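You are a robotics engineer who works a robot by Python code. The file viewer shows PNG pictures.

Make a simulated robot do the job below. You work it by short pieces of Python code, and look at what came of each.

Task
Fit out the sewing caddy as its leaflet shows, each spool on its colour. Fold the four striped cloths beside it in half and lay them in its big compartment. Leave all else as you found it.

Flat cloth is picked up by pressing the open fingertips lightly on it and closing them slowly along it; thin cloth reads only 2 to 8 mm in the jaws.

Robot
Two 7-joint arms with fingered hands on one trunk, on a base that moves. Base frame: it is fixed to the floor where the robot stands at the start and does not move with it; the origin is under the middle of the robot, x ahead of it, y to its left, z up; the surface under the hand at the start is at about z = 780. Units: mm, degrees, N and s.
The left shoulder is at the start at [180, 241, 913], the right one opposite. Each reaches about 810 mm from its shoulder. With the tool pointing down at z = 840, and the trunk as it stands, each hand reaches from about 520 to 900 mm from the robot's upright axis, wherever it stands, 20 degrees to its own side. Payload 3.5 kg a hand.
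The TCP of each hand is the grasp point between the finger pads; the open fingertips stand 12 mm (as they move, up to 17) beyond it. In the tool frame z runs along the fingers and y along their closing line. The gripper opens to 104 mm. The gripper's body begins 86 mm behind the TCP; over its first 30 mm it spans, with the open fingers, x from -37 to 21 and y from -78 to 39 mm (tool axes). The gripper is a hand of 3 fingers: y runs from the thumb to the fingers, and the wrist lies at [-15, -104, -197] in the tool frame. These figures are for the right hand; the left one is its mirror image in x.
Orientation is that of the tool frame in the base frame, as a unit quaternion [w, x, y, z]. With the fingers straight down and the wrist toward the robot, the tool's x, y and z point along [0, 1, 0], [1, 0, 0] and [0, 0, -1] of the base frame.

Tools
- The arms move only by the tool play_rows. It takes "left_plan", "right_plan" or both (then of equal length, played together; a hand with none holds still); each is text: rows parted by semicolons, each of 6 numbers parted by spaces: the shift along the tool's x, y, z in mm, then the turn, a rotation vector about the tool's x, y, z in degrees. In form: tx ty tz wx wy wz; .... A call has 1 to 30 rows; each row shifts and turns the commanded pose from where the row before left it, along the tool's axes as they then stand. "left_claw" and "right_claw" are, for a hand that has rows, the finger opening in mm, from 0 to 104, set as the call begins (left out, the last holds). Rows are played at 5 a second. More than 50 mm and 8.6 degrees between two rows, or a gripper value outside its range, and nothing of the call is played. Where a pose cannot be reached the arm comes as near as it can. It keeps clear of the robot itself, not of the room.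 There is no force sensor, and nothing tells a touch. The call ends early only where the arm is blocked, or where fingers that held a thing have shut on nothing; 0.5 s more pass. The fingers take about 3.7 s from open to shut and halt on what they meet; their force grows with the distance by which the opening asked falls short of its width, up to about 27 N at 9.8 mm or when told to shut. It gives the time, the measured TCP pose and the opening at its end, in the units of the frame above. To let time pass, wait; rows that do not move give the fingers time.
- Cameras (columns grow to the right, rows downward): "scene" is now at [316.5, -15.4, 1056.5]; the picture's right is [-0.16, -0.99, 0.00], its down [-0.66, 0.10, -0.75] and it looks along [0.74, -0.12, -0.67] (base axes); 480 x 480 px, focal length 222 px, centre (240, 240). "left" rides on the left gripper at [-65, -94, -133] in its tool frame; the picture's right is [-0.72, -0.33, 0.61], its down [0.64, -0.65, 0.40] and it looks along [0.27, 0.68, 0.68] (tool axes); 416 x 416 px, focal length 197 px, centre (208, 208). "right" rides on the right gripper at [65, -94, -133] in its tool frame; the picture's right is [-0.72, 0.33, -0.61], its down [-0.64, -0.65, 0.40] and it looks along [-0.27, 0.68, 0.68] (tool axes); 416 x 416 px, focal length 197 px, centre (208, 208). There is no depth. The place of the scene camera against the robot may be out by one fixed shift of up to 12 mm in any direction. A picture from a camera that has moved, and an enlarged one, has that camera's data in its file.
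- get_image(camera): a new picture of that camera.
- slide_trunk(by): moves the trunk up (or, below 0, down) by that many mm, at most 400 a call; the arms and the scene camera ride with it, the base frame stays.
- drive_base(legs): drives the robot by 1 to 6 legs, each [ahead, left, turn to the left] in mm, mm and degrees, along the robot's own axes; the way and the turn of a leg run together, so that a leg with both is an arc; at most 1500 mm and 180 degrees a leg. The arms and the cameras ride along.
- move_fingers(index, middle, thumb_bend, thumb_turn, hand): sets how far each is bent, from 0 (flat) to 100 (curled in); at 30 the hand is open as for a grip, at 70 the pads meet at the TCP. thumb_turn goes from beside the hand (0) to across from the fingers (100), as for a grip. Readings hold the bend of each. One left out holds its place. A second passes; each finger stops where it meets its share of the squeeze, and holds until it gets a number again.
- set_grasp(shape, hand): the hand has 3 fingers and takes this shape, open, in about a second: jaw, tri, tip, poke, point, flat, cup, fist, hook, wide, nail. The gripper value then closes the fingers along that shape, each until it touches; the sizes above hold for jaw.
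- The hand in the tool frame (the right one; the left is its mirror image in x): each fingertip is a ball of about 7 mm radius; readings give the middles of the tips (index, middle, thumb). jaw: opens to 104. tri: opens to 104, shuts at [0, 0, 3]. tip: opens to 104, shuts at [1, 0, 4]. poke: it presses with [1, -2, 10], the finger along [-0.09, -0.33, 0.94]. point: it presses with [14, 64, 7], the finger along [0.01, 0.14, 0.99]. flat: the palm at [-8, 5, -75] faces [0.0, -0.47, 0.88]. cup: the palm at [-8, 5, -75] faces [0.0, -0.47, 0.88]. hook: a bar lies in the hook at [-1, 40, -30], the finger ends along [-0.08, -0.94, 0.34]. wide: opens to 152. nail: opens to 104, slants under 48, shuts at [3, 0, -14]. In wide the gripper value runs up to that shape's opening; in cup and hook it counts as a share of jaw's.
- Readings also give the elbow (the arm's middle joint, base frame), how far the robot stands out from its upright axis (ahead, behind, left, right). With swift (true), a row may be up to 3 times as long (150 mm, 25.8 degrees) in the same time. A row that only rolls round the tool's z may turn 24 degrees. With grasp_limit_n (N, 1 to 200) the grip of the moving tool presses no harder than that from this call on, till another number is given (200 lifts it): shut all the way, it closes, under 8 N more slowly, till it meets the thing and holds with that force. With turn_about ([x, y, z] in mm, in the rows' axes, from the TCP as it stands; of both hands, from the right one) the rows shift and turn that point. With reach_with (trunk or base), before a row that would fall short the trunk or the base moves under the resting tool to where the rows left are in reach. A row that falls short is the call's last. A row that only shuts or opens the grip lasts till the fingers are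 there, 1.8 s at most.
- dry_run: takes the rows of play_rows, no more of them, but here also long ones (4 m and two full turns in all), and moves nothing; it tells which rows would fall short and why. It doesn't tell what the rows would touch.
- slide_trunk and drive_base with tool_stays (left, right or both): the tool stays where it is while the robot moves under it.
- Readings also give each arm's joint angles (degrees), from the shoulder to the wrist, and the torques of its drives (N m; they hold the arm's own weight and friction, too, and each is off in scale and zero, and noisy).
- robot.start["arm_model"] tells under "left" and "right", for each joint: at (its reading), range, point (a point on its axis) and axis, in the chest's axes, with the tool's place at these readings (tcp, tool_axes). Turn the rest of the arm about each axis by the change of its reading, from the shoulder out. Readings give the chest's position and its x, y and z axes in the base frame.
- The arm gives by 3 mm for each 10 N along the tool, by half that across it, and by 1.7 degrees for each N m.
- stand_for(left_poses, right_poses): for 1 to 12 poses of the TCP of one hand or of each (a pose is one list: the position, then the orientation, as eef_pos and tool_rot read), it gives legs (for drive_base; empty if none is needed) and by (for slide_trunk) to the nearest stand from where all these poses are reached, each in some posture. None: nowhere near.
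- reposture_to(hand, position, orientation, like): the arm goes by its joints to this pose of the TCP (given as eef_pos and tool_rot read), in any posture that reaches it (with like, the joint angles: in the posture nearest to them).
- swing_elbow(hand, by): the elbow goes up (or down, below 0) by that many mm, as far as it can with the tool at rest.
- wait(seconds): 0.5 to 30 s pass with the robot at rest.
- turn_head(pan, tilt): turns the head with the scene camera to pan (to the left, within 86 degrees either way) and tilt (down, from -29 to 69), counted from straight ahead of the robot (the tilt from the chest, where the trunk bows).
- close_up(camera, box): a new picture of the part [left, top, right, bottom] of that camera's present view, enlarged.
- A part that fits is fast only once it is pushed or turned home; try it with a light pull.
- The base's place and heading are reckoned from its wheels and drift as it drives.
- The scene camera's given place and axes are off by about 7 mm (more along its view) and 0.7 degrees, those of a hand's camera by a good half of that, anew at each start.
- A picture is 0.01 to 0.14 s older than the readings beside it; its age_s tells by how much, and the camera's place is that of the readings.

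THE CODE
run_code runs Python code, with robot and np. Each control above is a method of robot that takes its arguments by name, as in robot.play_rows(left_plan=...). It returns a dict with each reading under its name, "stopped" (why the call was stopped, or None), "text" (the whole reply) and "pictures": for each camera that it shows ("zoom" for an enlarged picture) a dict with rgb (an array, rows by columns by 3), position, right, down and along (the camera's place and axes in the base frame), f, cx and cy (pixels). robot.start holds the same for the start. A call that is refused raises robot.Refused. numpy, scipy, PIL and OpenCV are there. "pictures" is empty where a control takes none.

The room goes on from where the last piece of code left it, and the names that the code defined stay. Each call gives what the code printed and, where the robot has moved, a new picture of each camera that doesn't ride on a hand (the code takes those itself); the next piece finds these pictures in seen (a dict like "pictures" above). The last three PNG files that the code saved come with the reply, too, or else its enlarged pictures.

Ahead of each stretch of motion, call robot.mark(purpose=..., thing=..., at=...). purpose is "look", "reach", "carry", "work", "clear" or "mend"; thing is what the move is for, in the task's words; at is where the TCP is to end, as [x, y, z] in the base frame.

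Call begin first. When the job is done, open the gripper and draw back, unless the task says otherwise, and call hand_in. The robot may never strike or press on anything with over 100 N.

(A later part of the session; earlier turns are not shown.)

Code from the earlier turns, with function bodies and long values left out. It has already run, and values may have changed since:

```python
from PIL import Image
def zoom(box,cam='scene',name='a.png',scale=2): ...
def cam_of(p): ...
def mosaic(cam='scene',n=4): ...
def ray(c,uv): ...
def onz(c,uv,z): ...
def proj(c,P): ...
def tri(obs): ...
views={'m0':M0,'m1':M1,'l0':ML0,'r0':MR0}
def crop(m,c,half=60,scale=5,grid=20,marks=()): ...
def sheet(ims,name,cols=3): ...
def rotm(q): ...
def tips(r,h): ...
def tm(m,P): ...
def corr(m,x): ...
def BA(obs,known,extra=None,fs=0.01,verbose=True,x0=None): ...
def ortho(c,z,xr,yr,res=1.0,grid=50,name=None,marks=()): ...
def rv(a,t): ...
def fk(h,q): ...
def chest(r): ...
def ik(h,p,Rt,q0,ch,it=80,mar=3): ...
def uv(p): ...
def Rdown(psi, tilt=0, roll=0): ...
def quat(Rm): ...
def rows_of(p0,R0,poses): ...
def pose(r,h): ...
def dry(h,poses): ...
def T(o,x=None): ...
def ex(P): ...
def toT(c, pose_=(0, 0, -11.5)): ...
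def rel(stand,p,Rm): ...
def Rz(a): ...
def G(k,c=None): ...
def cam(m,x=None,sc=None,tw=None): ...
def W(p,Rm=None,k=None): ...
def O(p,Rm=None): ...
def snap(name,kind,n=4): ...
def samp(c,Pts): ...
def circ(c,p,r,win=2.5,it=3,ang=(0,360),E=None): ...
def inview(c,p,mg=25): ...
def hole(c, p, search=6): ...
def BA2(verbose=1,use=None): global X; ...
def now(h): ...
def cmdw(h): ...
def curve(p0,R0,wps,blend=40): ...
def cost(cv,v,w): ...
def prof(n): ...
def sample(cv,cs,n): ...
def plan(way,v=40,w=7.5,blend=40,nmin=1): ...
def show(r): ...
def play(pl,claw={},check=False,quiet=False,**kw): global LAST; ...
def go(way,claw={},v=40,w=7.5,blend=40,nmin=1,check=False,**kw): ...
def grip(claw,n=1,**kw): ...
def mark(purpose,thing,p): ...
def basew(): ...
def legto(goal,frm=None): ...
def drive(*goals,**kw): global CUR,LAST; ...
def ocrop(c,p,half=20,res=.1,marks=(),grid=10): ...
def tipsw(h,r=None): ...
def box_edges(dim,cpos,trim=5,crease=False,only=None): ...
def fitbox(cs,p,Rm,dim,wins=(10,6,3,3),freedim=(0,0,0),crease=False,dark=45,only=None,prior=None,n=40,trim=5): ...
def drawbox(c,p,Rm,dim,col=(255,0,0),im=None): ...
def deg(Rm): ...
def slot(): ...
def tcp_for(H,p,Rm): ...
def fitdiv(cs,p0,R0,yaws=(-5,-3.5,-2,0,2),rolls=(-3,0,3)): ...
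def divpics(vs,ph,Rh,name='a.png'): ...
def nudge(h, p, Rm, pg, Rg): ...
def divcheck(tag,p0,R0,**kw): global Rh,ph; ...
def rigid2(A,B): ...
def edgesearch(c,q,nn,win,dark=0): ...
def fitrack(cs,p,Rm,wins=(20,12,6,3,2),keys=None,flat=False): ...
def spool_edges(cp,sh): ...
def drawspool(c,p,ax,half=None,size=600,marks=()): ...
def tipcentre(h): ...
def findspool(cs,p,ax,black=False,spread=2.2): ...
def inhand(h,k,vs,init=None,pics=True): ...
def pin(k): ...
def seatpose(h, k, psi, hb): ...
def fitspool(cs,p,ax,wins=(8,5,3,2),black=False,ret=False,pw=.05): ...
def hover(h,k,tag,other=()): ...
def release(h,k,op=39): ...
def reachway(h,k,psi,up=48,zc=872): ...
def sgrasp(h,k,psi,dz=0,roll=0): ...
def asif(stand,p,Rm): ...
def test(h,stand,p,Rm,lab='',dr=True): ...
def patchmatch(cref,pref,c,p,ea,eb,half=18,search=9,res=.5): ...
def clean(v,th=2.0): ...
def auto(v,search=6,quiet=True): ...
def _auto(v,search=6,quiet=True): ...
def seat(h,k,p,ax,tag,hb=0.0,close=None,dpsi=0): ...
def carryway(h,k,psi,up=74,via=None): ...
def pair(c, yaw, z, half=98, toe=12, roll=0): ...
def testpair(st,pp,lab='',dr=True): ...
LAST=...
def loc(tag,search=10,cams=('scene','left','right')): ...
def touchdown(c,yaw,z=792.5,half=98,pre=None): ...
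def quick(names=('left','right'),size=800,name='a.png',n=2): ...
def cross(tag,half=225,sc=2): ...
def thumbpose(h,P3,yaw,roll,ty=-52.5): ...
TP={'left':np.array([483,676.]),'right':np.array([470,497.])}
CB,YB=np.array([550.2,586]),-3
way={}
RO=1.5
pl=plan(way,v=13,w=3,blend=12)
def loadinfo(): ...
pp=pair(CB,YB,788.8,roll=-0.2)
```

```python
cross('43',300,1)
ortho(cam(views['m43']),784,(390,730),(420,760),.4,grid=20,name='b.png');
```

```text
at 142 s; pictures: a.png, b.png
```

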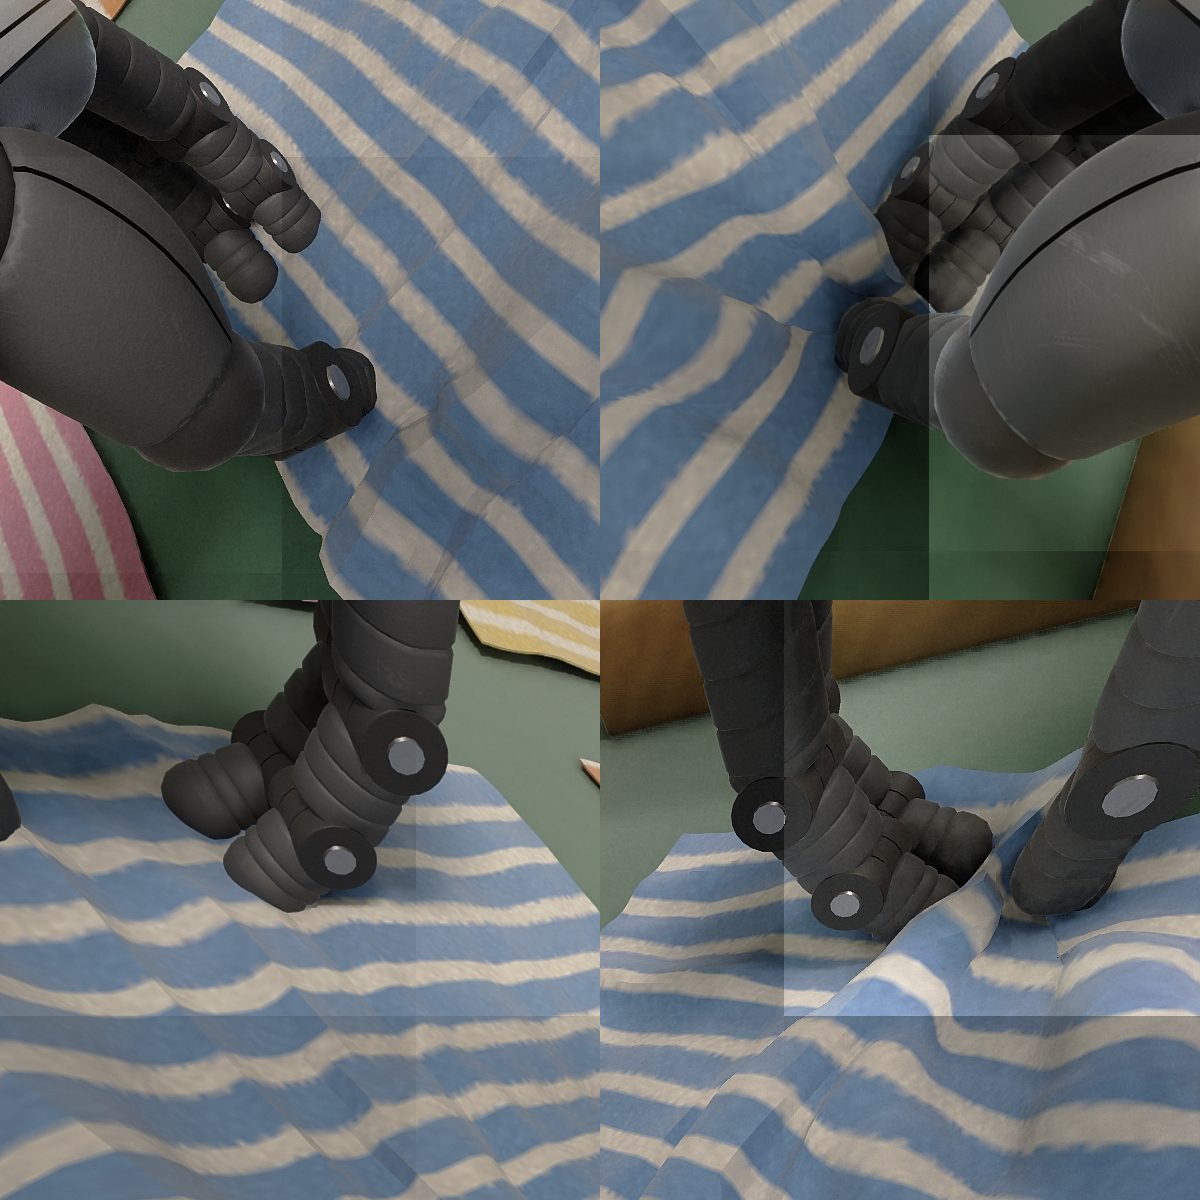

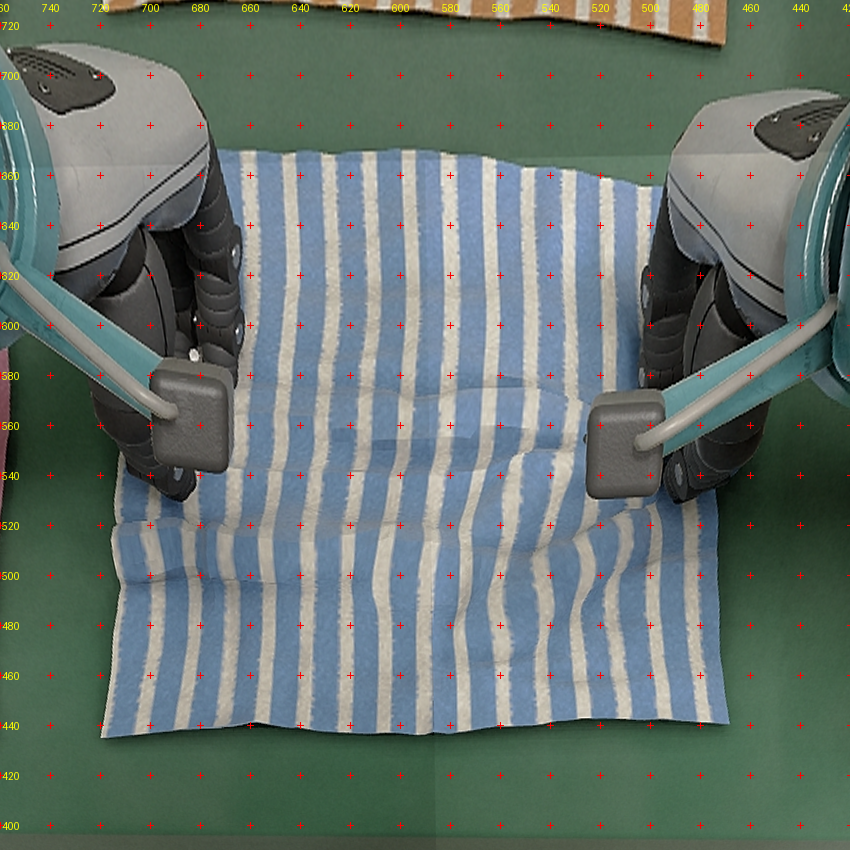

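```python
_play=play
def play(pl,claw={},check=False,quiet=False,soft=False,**kw):
    if not soft: return _play(pl,claw,check,quiet,**kw)
    import io,contextlib
    buf=io.StringIO()
    try:
        with contextlib.redirect_stdout(buf): _play(pl,claw,check,True,**kw)
    except RuntimeError:
        if 'held thing left' not in str(LAST['stopped']): print(buf.getvalue()); raise
    if not quiet: show(LAST)
    return LAST
pl_,Rl_=pair(CB,YB,0,roll=-0.4)['left']; pr_,Rr2=pair(CB,YB,790.3,roll=-0.2)['right']
sh=np.array([-9,0.5,0])
L=[(pl_+sh*f+[0,0,z],Rl_) for f,z in((0,796),(.3,797),(.8,797),(1,795),(1,791),(1,787.5),(1,787.5))]
play({'left':L,'right':[(pr_,Rr2)]*len(L)},{'left':35,'right':0},soft=True,grasp_limit_n=16); loadinfo()
cross('44',300,1)
ortho(cam(views['m44']),784,(390,730),(420,760),.4,grid=20,name='b.png');
```

```text
t 144.4 stop None
 left [546.9 684.3 792.2] err [ 0.6 -0.1  4.7] [-0.1 -0.3 -0.2] open 34.7 q [107, 39, -100, 120, 48, -69, 76]
 right [545.9 488.3 792.1] err [0.8 0.2 1.8] [ 0.4 -0.3 -0.1] open 7.8 q [107, 37, -100, 121, -133, 74, -96] left joints allow a turn about the tool's z of: [210.0, -110.0] right joints allow a turn about the tool's z of: [300.0, -50.0]
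left z 792.2 roll -0.73 tips z [788.  787.8 788.9] y [23.9, 25.3, -26.5] [56.0, 56.0, 56.0, 100.0]
right z 792.1 roll -0.56 tips z [789.3 790.2 791.6] y [9.5, 6.6, -3.7] [70.0, 71.0, 68.0, 100.0]
at 144 s; pictures: scene, a.png, b.png
```

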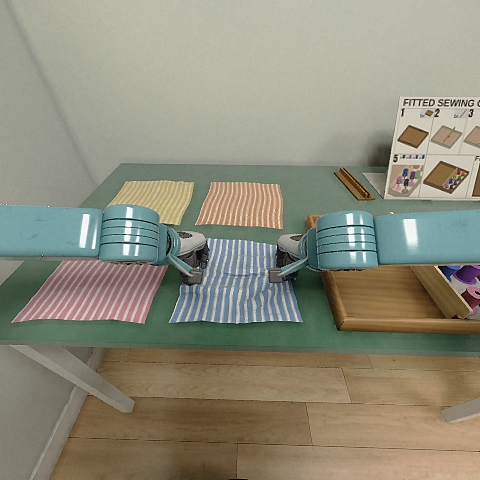

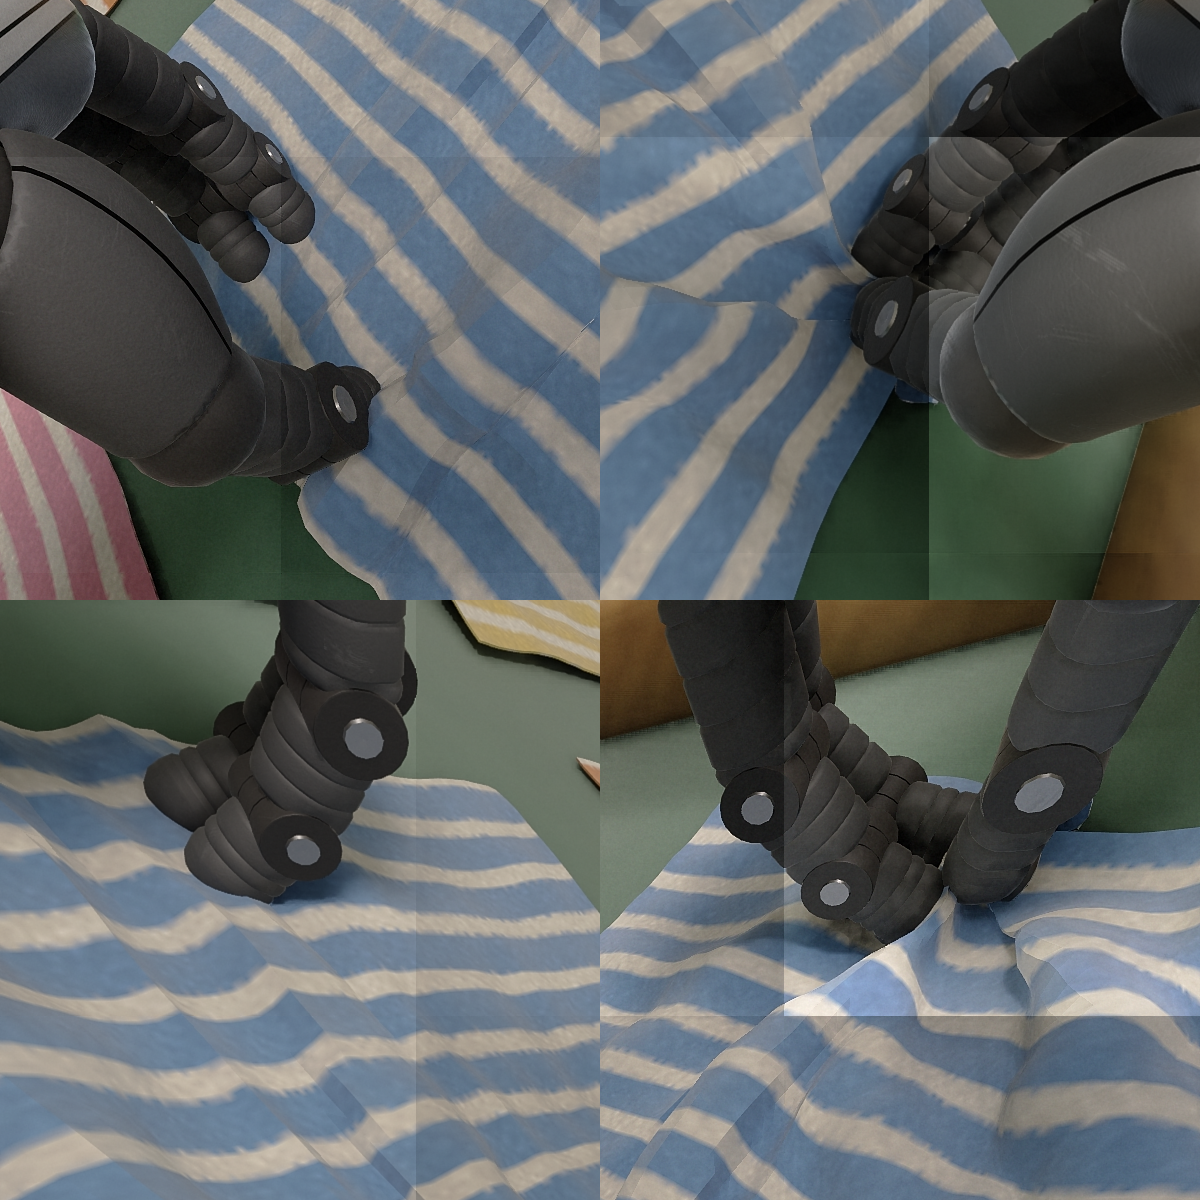

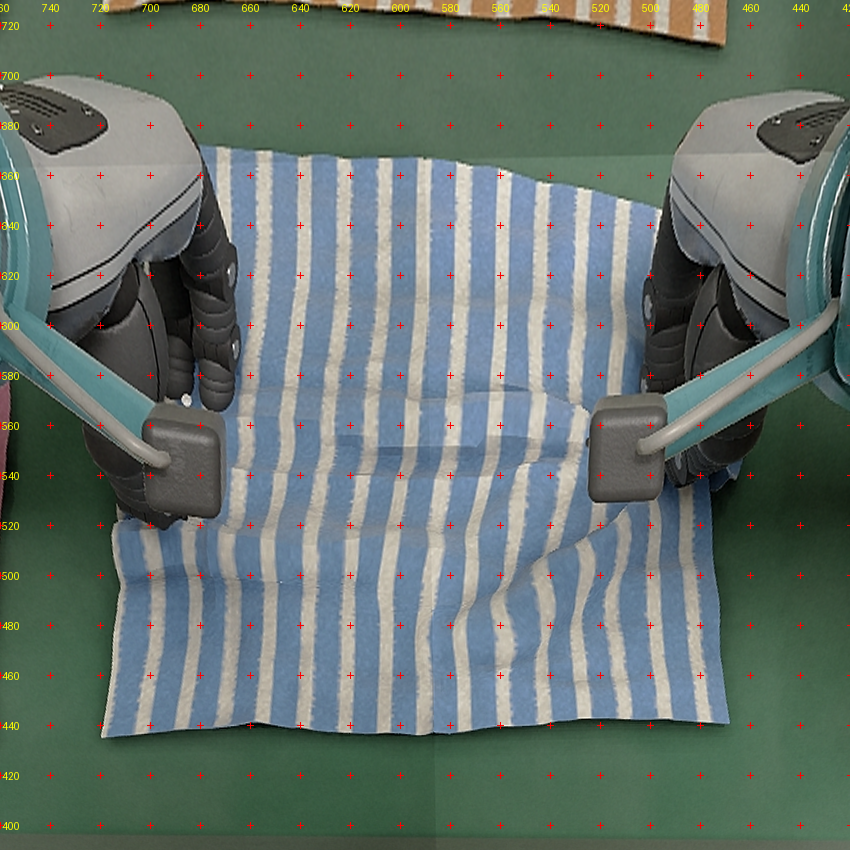

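```python
Rl2=pair(CB,YB,0,roll=-0.65)['left'][1]
play({'left':[(pl_+sh+[0,0,787.8],Rl2)]*9},{'left':0},soft=True); loadinfo()
cross('45',300,1)
ortho(cam(views['m45']),784,(390,730),(420,760),.4,grid=20,name='b.png');
```

```text
t 146.8 stop None
 left [547.6 684.3 789.4] err [ 1.3 -0.1  1.6] [ 0.  -0.3 -0.2] open 5.6 q [107, 39, -100, 120, 47, -69, 76]
 right [546.1 488.6 792.5] err [1.  0.4 2.2] [ 0.4 -0.4  0.1] open 4.3 q [108, 37, -100, 121, -133, 74, -96] left joints allow a turn about the tool's z of: [210.0, -110.0]
left z 789.4 roll -0.95 tips z [789.3 786.8 789. ] y [3.6, -0.7, -6.4] [72.0, 72.0, 66.0, 100.0]
right z 792.5 roll -0.64 tips z [789.9 790.1 791.7] y [8.1, 6.2, -3.8] [70.0, 71.0, 69.0, 100.0]
at 147 s; pictures: scene, a.png, b.png
```

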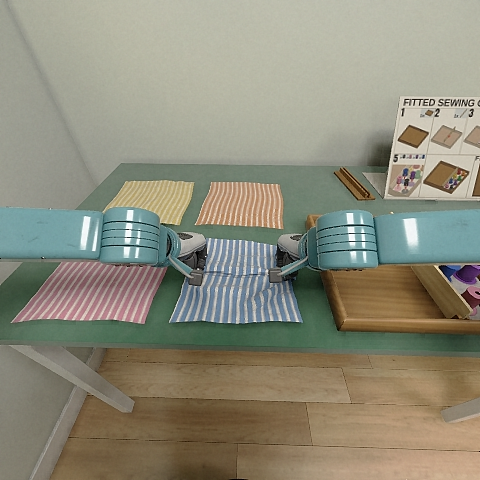

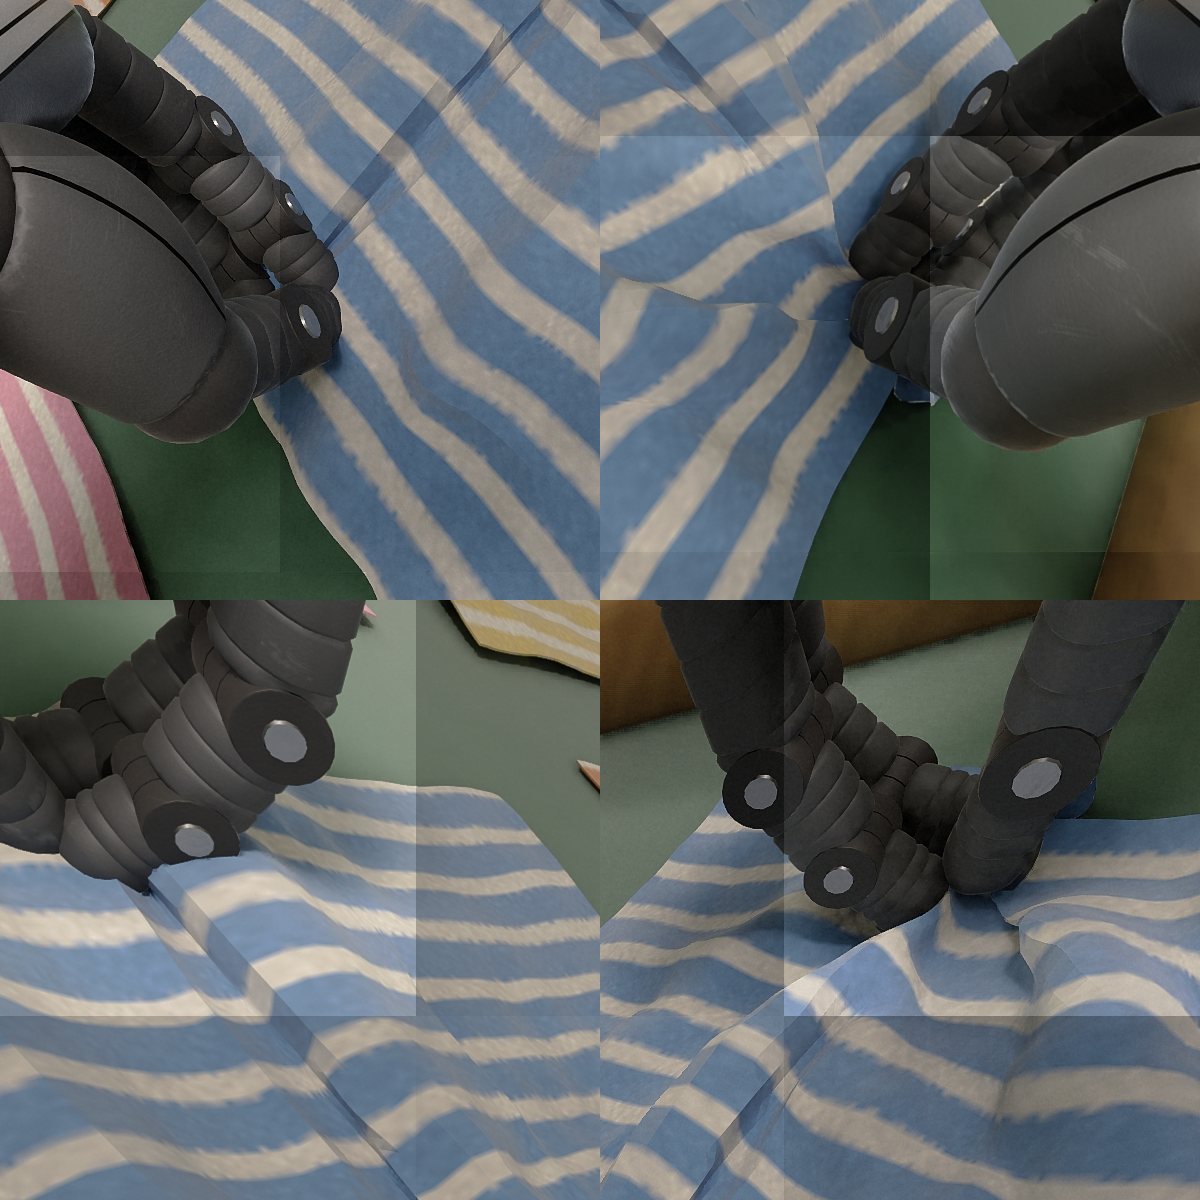

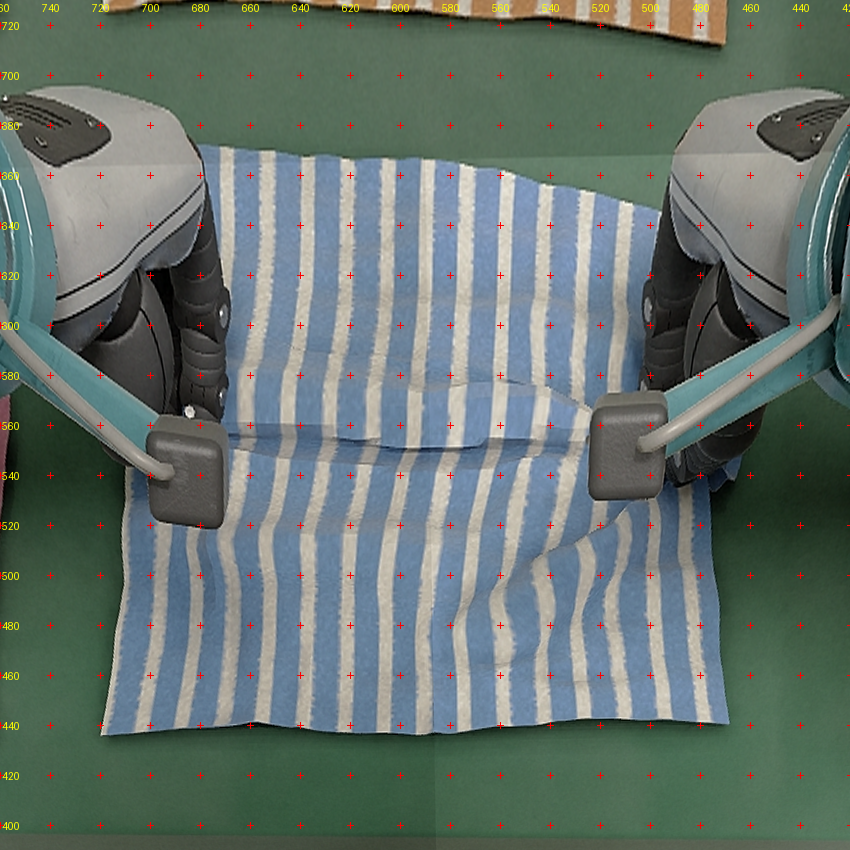

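```python
mark('mend','blue striped cloth',pl_+[2,0,790])
Rl2=pair(CB,YB,0,roll=-0.5)['left'][1]
L=[(pl_+np.array([dx,0.5,z]),Rl2) for dx,z in((-9,797),(-8,804),(-5,809),(-1,811),(2,811),(3,808),(3,802),(3,796),(3,792),(3,790))]
play({'left':L},{'left':44},soft=True); loadinfo()
cross('46',300,1)
```

```text
t 149.3 stop None
 left [558.6 684.4 792.2] err [0.3 0.1 2.2] [ 0.   0.  -0.1] open 42.8 q [108, 38, -100, 118, 49, -68, 74]
 right [546.  488.7 792.5] err [1.  0.5 2.2] [ 0.4 -0.4 -0.1] open 4.3 q [108, 37, -100, 121, -133, 74, -96] left joints allow a turn about the tool's z of: [210.0, -120.0]
left z 792.2 roll -0.47 tips z [788.2 788.8 788.4] y [29.4, 28.7, -30.7] [53.0, 53.0, 53.0, 100.0]
right z 792.5 roll -0.64 tips z [789.9 790.1 791.7] y [8.1, 6.2, -3.8] [70.0, 71.0, 69.0, 100.0]
at 149 s; pictures: scene, a.png
```

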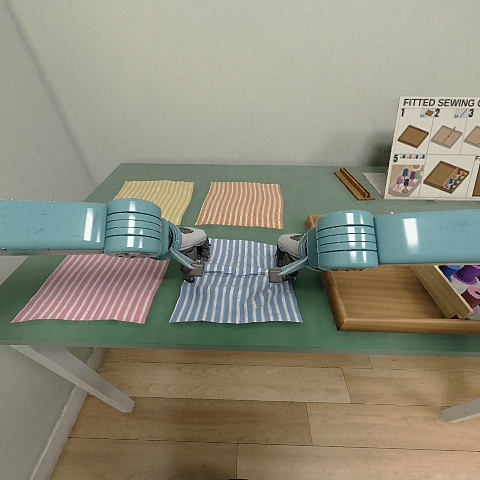

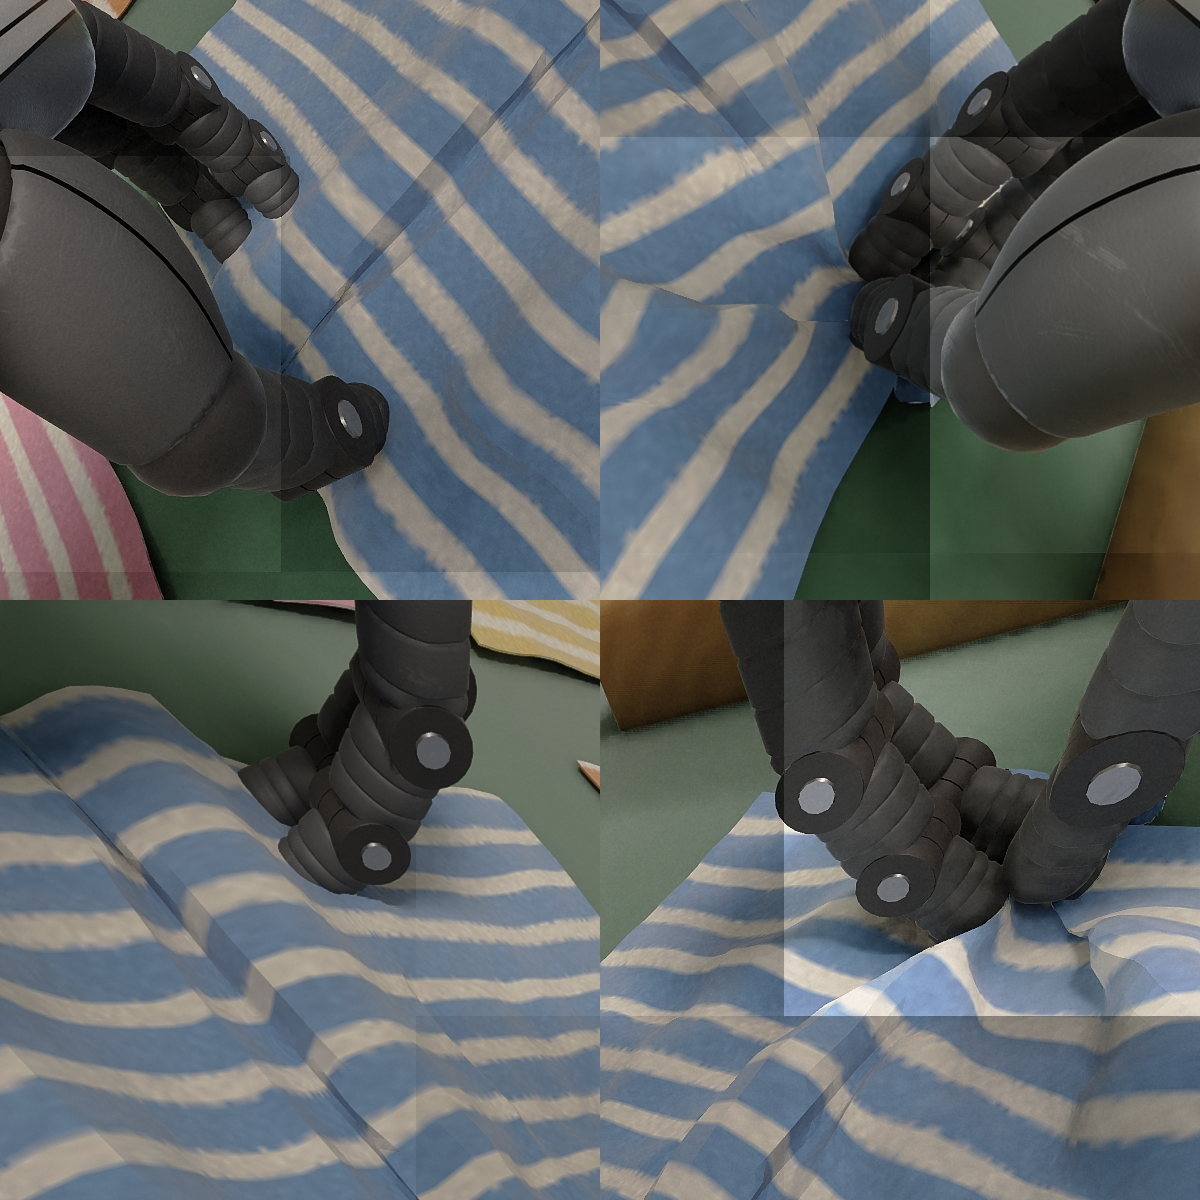

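```python
mark('work','blue striped cloth',L[-1][0])
play({'left':[L[-1]]*10},{'left':0},soft=True); loadinfo()
cross('47',300,1)
ortho(cam(views['m47']),784,(390,730),(420,760),.4,grid=20,name='b.png');
```

```text
t 153.5 stop None
 left [557.3 684.3 791.2] err [-1.  -0.1  1.2] [ 0.   0.  -0.2] open 0.0 q [107, 38, -100, 118, 49, -68, 74]
 right [545.9 488.6 792.6] err [0.9 0.5 2.3] [ 0.4 -0.4 -0.1] open 4.3 q [108, 37, -100, 121, -133, 74, -96] left joints allow a turn about the tool's z of: [210.0, -120.0]
left z 791.2 roll -0.47 tips z [789.4 790.1 789.4] y [-5.9, -5.6, -14.4] [73.0, 73.0, 63.0, 100.0]
right z 792.6 roll -0.64 tips z [790.  790.2 791.8] y [8.1, 6.2, -3.8] [70.0, 71.0, 69.0, 100.0]
at 154 s; pictures: scene, a.png, b.png
```

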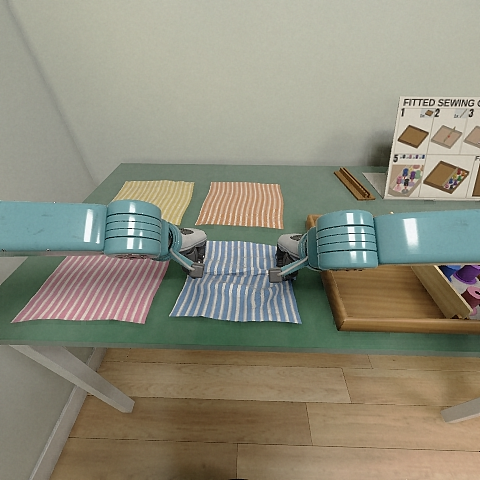

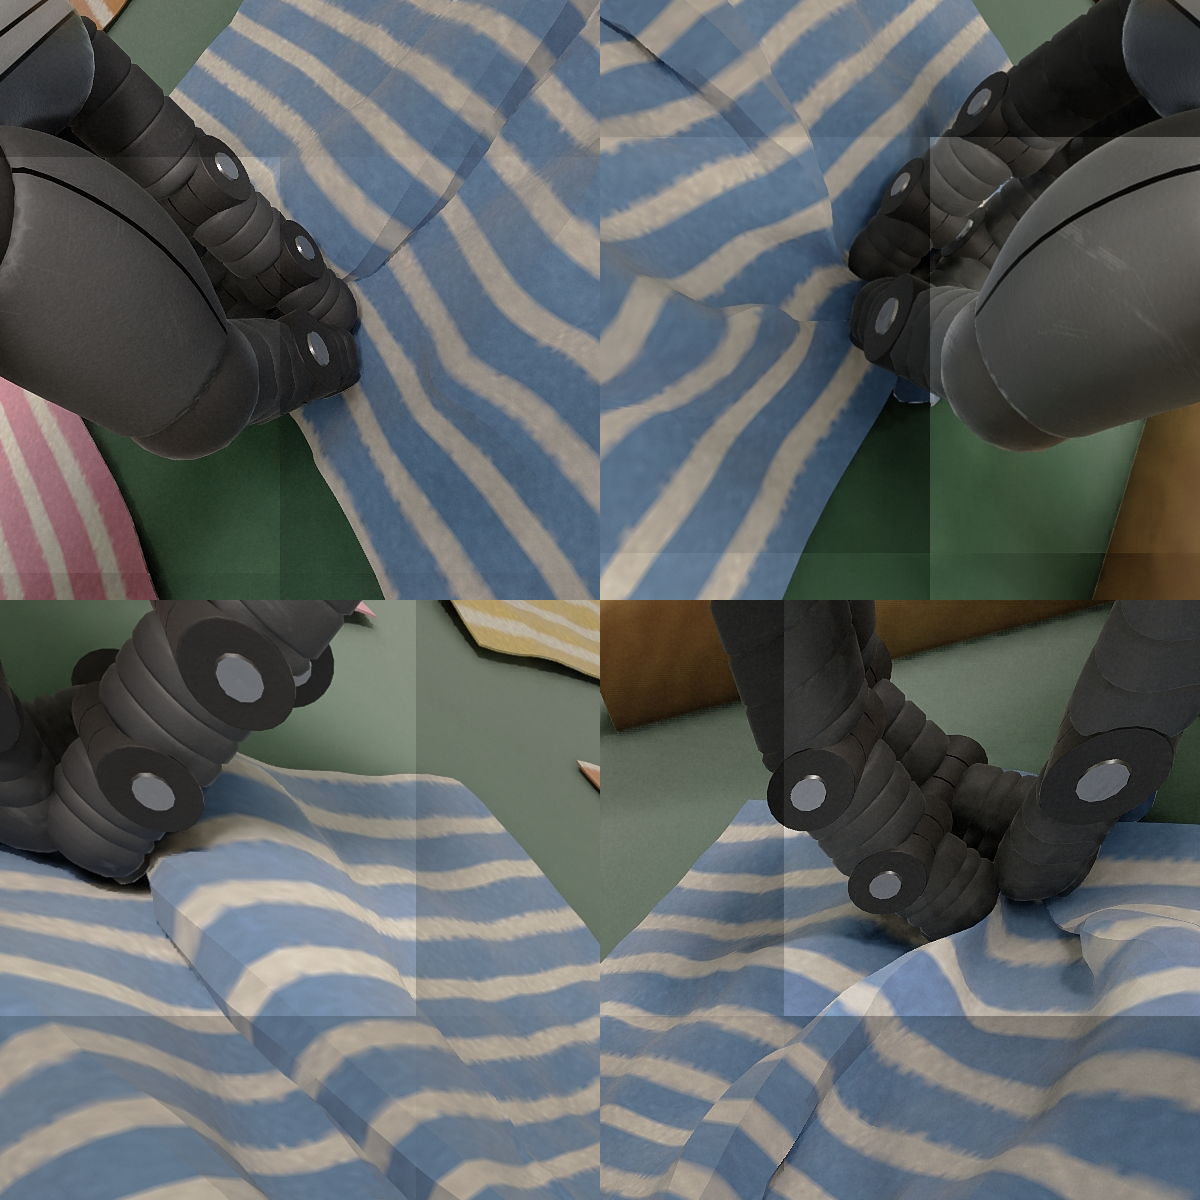

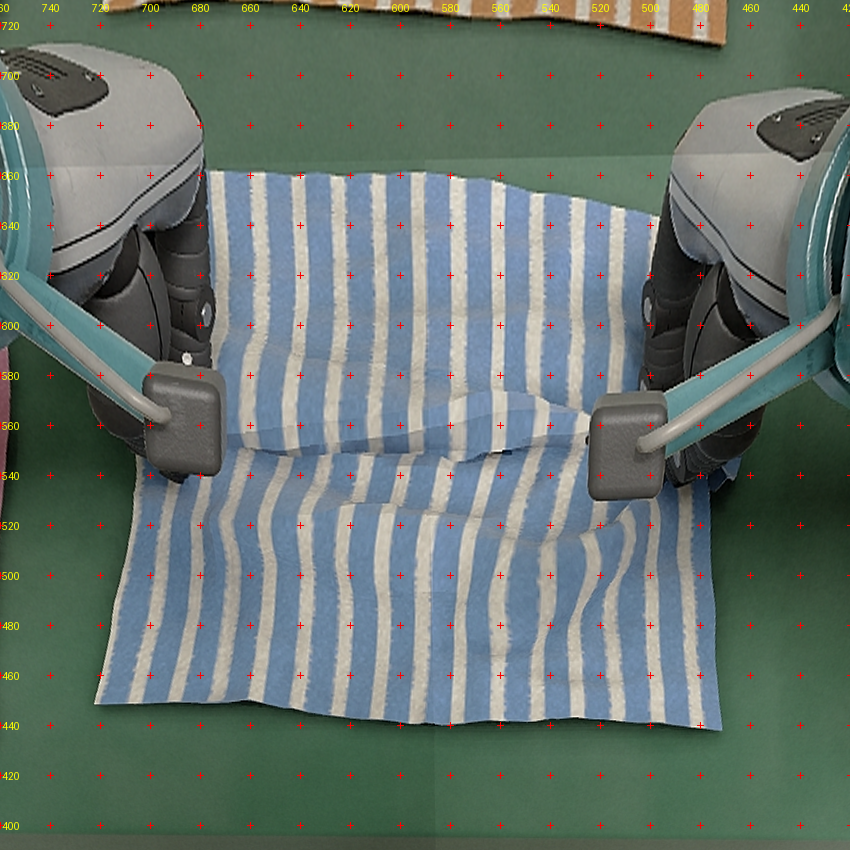

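```python
mark('work','blue striped cloth',cmdw('left')[0]+[0,0,32])
way={h:[(np.r_[cmdw(h)[0][:2],822],cmdw(h)[1])] for h in('left','right')}
play(plan(way,v=7),soft=True); loadinfo()
cross('48',300,1)
ortho(cam(views['m48']),784,(390,730),(420,760),.4,grid=20,name='b.png');
```

```text
t 155.2 stop None
 left [558.1 684.7 820.4] err [-0.2  0.4 -1.6] [ 0.1 -0.2 -0.1] open 5.0 q [110, 39, -98, 119, 54, -70, 73]
 right [545.2 487.8 820.6] err [ 0.1 -0.4 -1.4] [-0.1 -0.1  0.1] open 4.3 q [111, 38, -98, 122, -128, 76, -98] left joints allow a turn about the tool's z of: [210.0, -120.0] right joints allow a turn about the tool's z of: [310.0, -50.0]
left z 820.4 roll -0.69 tips z [817.2 817.  819.5] y [0.2, 1.5, -12.7] [72.0, 72.0, 63.0, 100.0]
right z 820.6 roll -0.33 tips z [817.9 818.3 819.2] y [8.1, 6.2, -2.3] [70.0, 71.0, 69.0, 100.0]
at 155 s; pictures: scene, a.png, b.png
```

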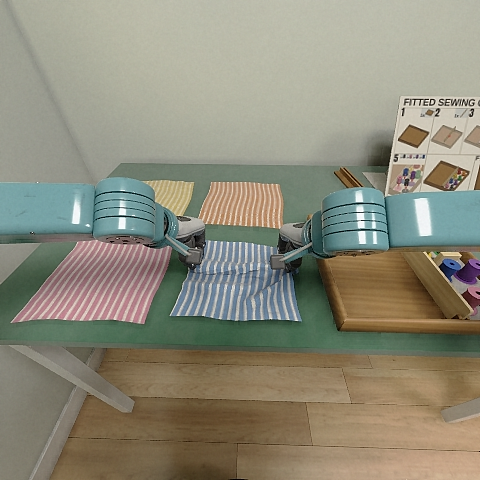

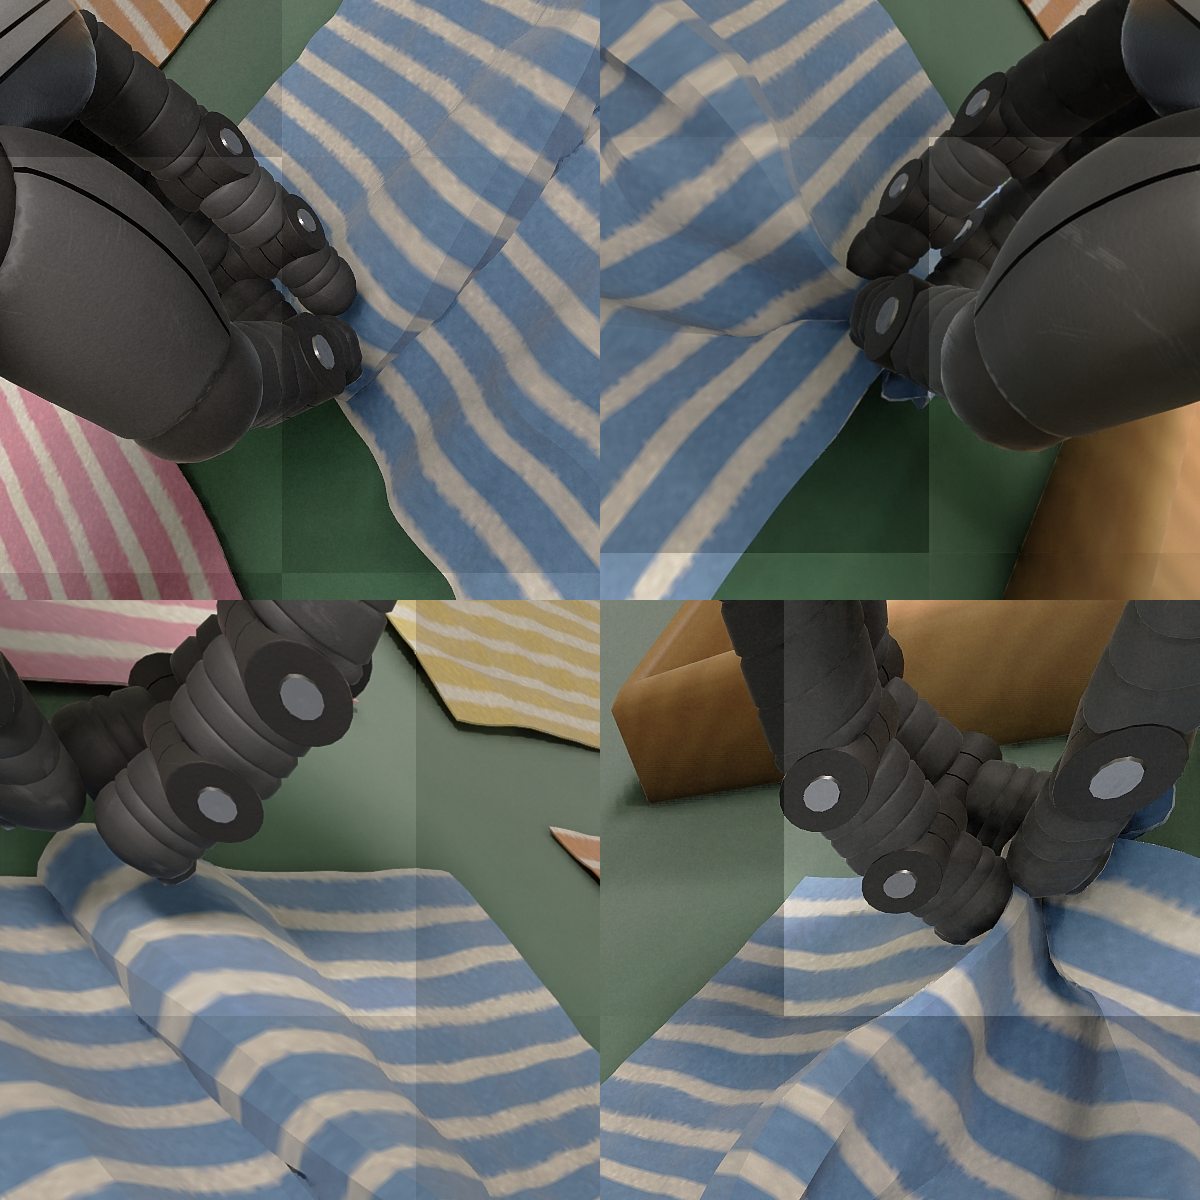

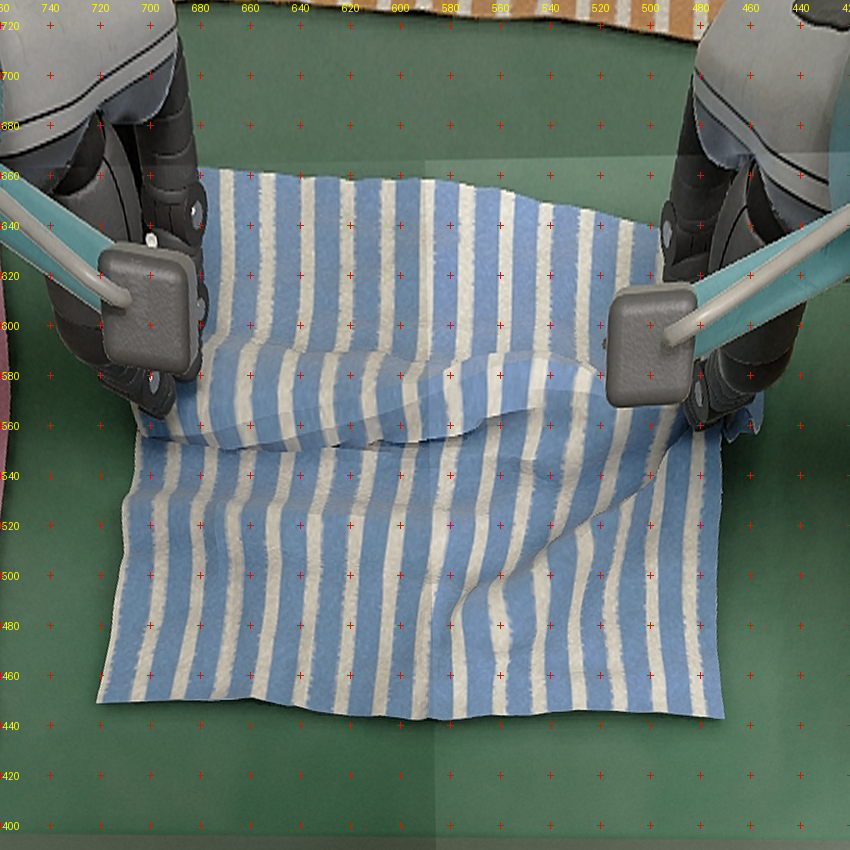

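```python
cross('49',300,1)
ortho(cam(views['m49']),784,(400,1050),(380,1060),0.8,name='b.png')
Image.fromarray(views['m49']['rgb']).resize((1100,1100)).save('c.png')
loadinfo()
```

```text
left z 820.4 roll -0.69 tips z [817.2 817.  819.5] y [0.2, 1.5, -12.7] [72.0, 72.0, 63.0, 100.0]
right z 820.6 roll -0.33 tips z [817.9 818.3 819.2] y [8.1, 6.2, -2.3] [70.0, 71.0, 69.0, 100.0]
at 155 s; pictures: a.png, b.png, c.png
```

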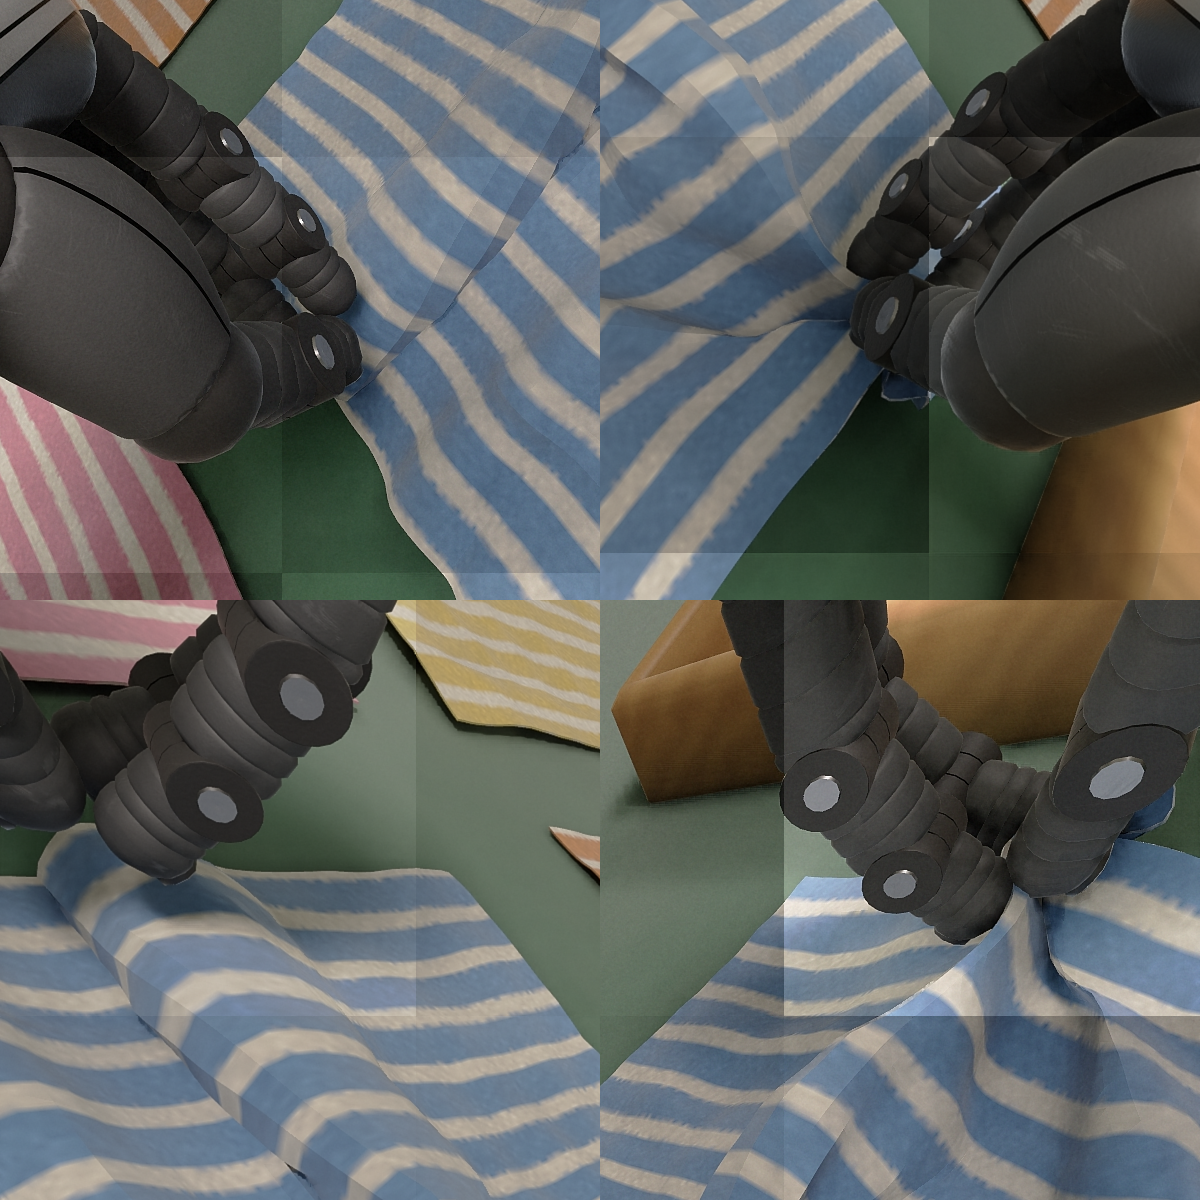

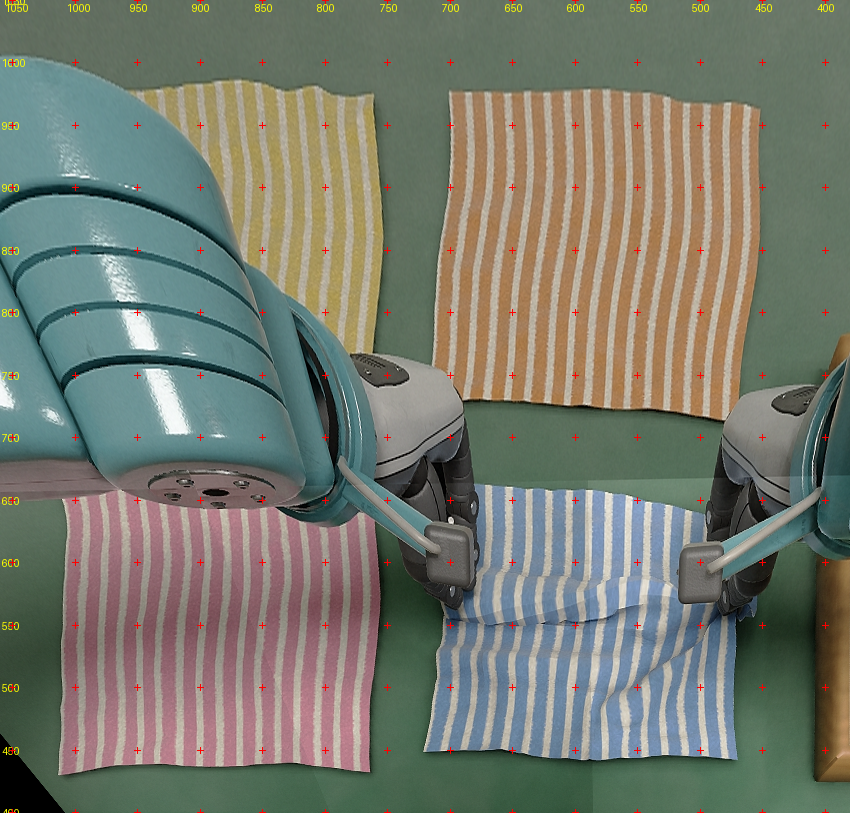

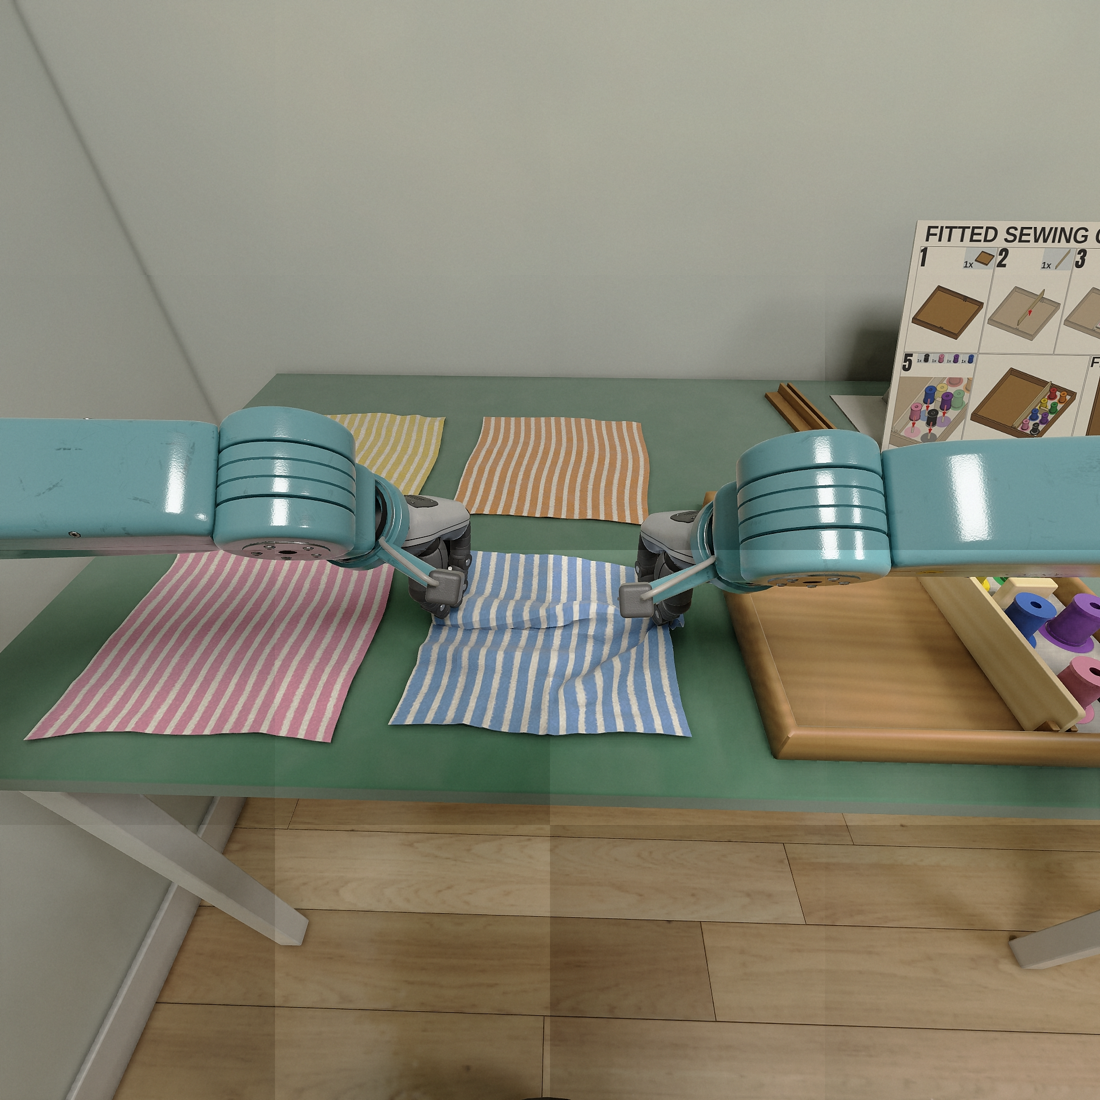

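```python
pp=pair(CB,YB,790.3,roll=-0.2); pL,RL=pp['left']; pL=pL+np.array([2.0,-1,0])
print(pL,now('left')[0])
mark('mend','blue cloth',pL)
zs=[820,819.5,819,818,817,815.5,813.5,811,807.5,803,798.5,795,792.5,790.3]
pl={'left':[(np.array([pL[0],pL[1],z]),RL) for z in zs]}
play(pl,{'left':70})
loadinfo()
cross('50',300,1)
```

```text
[557.3 682.9 790.3] [558.1 684.7 820.4]
t 158.6 stop None
 left [558.1 683.5 791.7] err [0.8 0.6 1.4] [-0.  -0.3 -0.1] open 70.1 q [107, 38, -100, 118, 49, -68, 74]
 right [544.9 487.8 820.5] err [-0.2 -0.3 -1.5] [-0.1 -0.1  0.1] open 4.3 q [111, 38, -98, 122, -128, 76, -98] left joints allow a turn about the tool's z of: [210.0, -120.0]
left z 791.7 roll -0.47 tips z [787.8 787.8 788.1] y [41.9, 42.4, -43.6] [43.0, 44.0, 43.0, 99.0]
right z 820.5 roll -0.33 tips z [817.8 818.2 819.1] y [8.1, 6.2, -2.3] [70.0, 71.0, 69.0, 100.0]
at 159 s; pictures: scene, a.png
```

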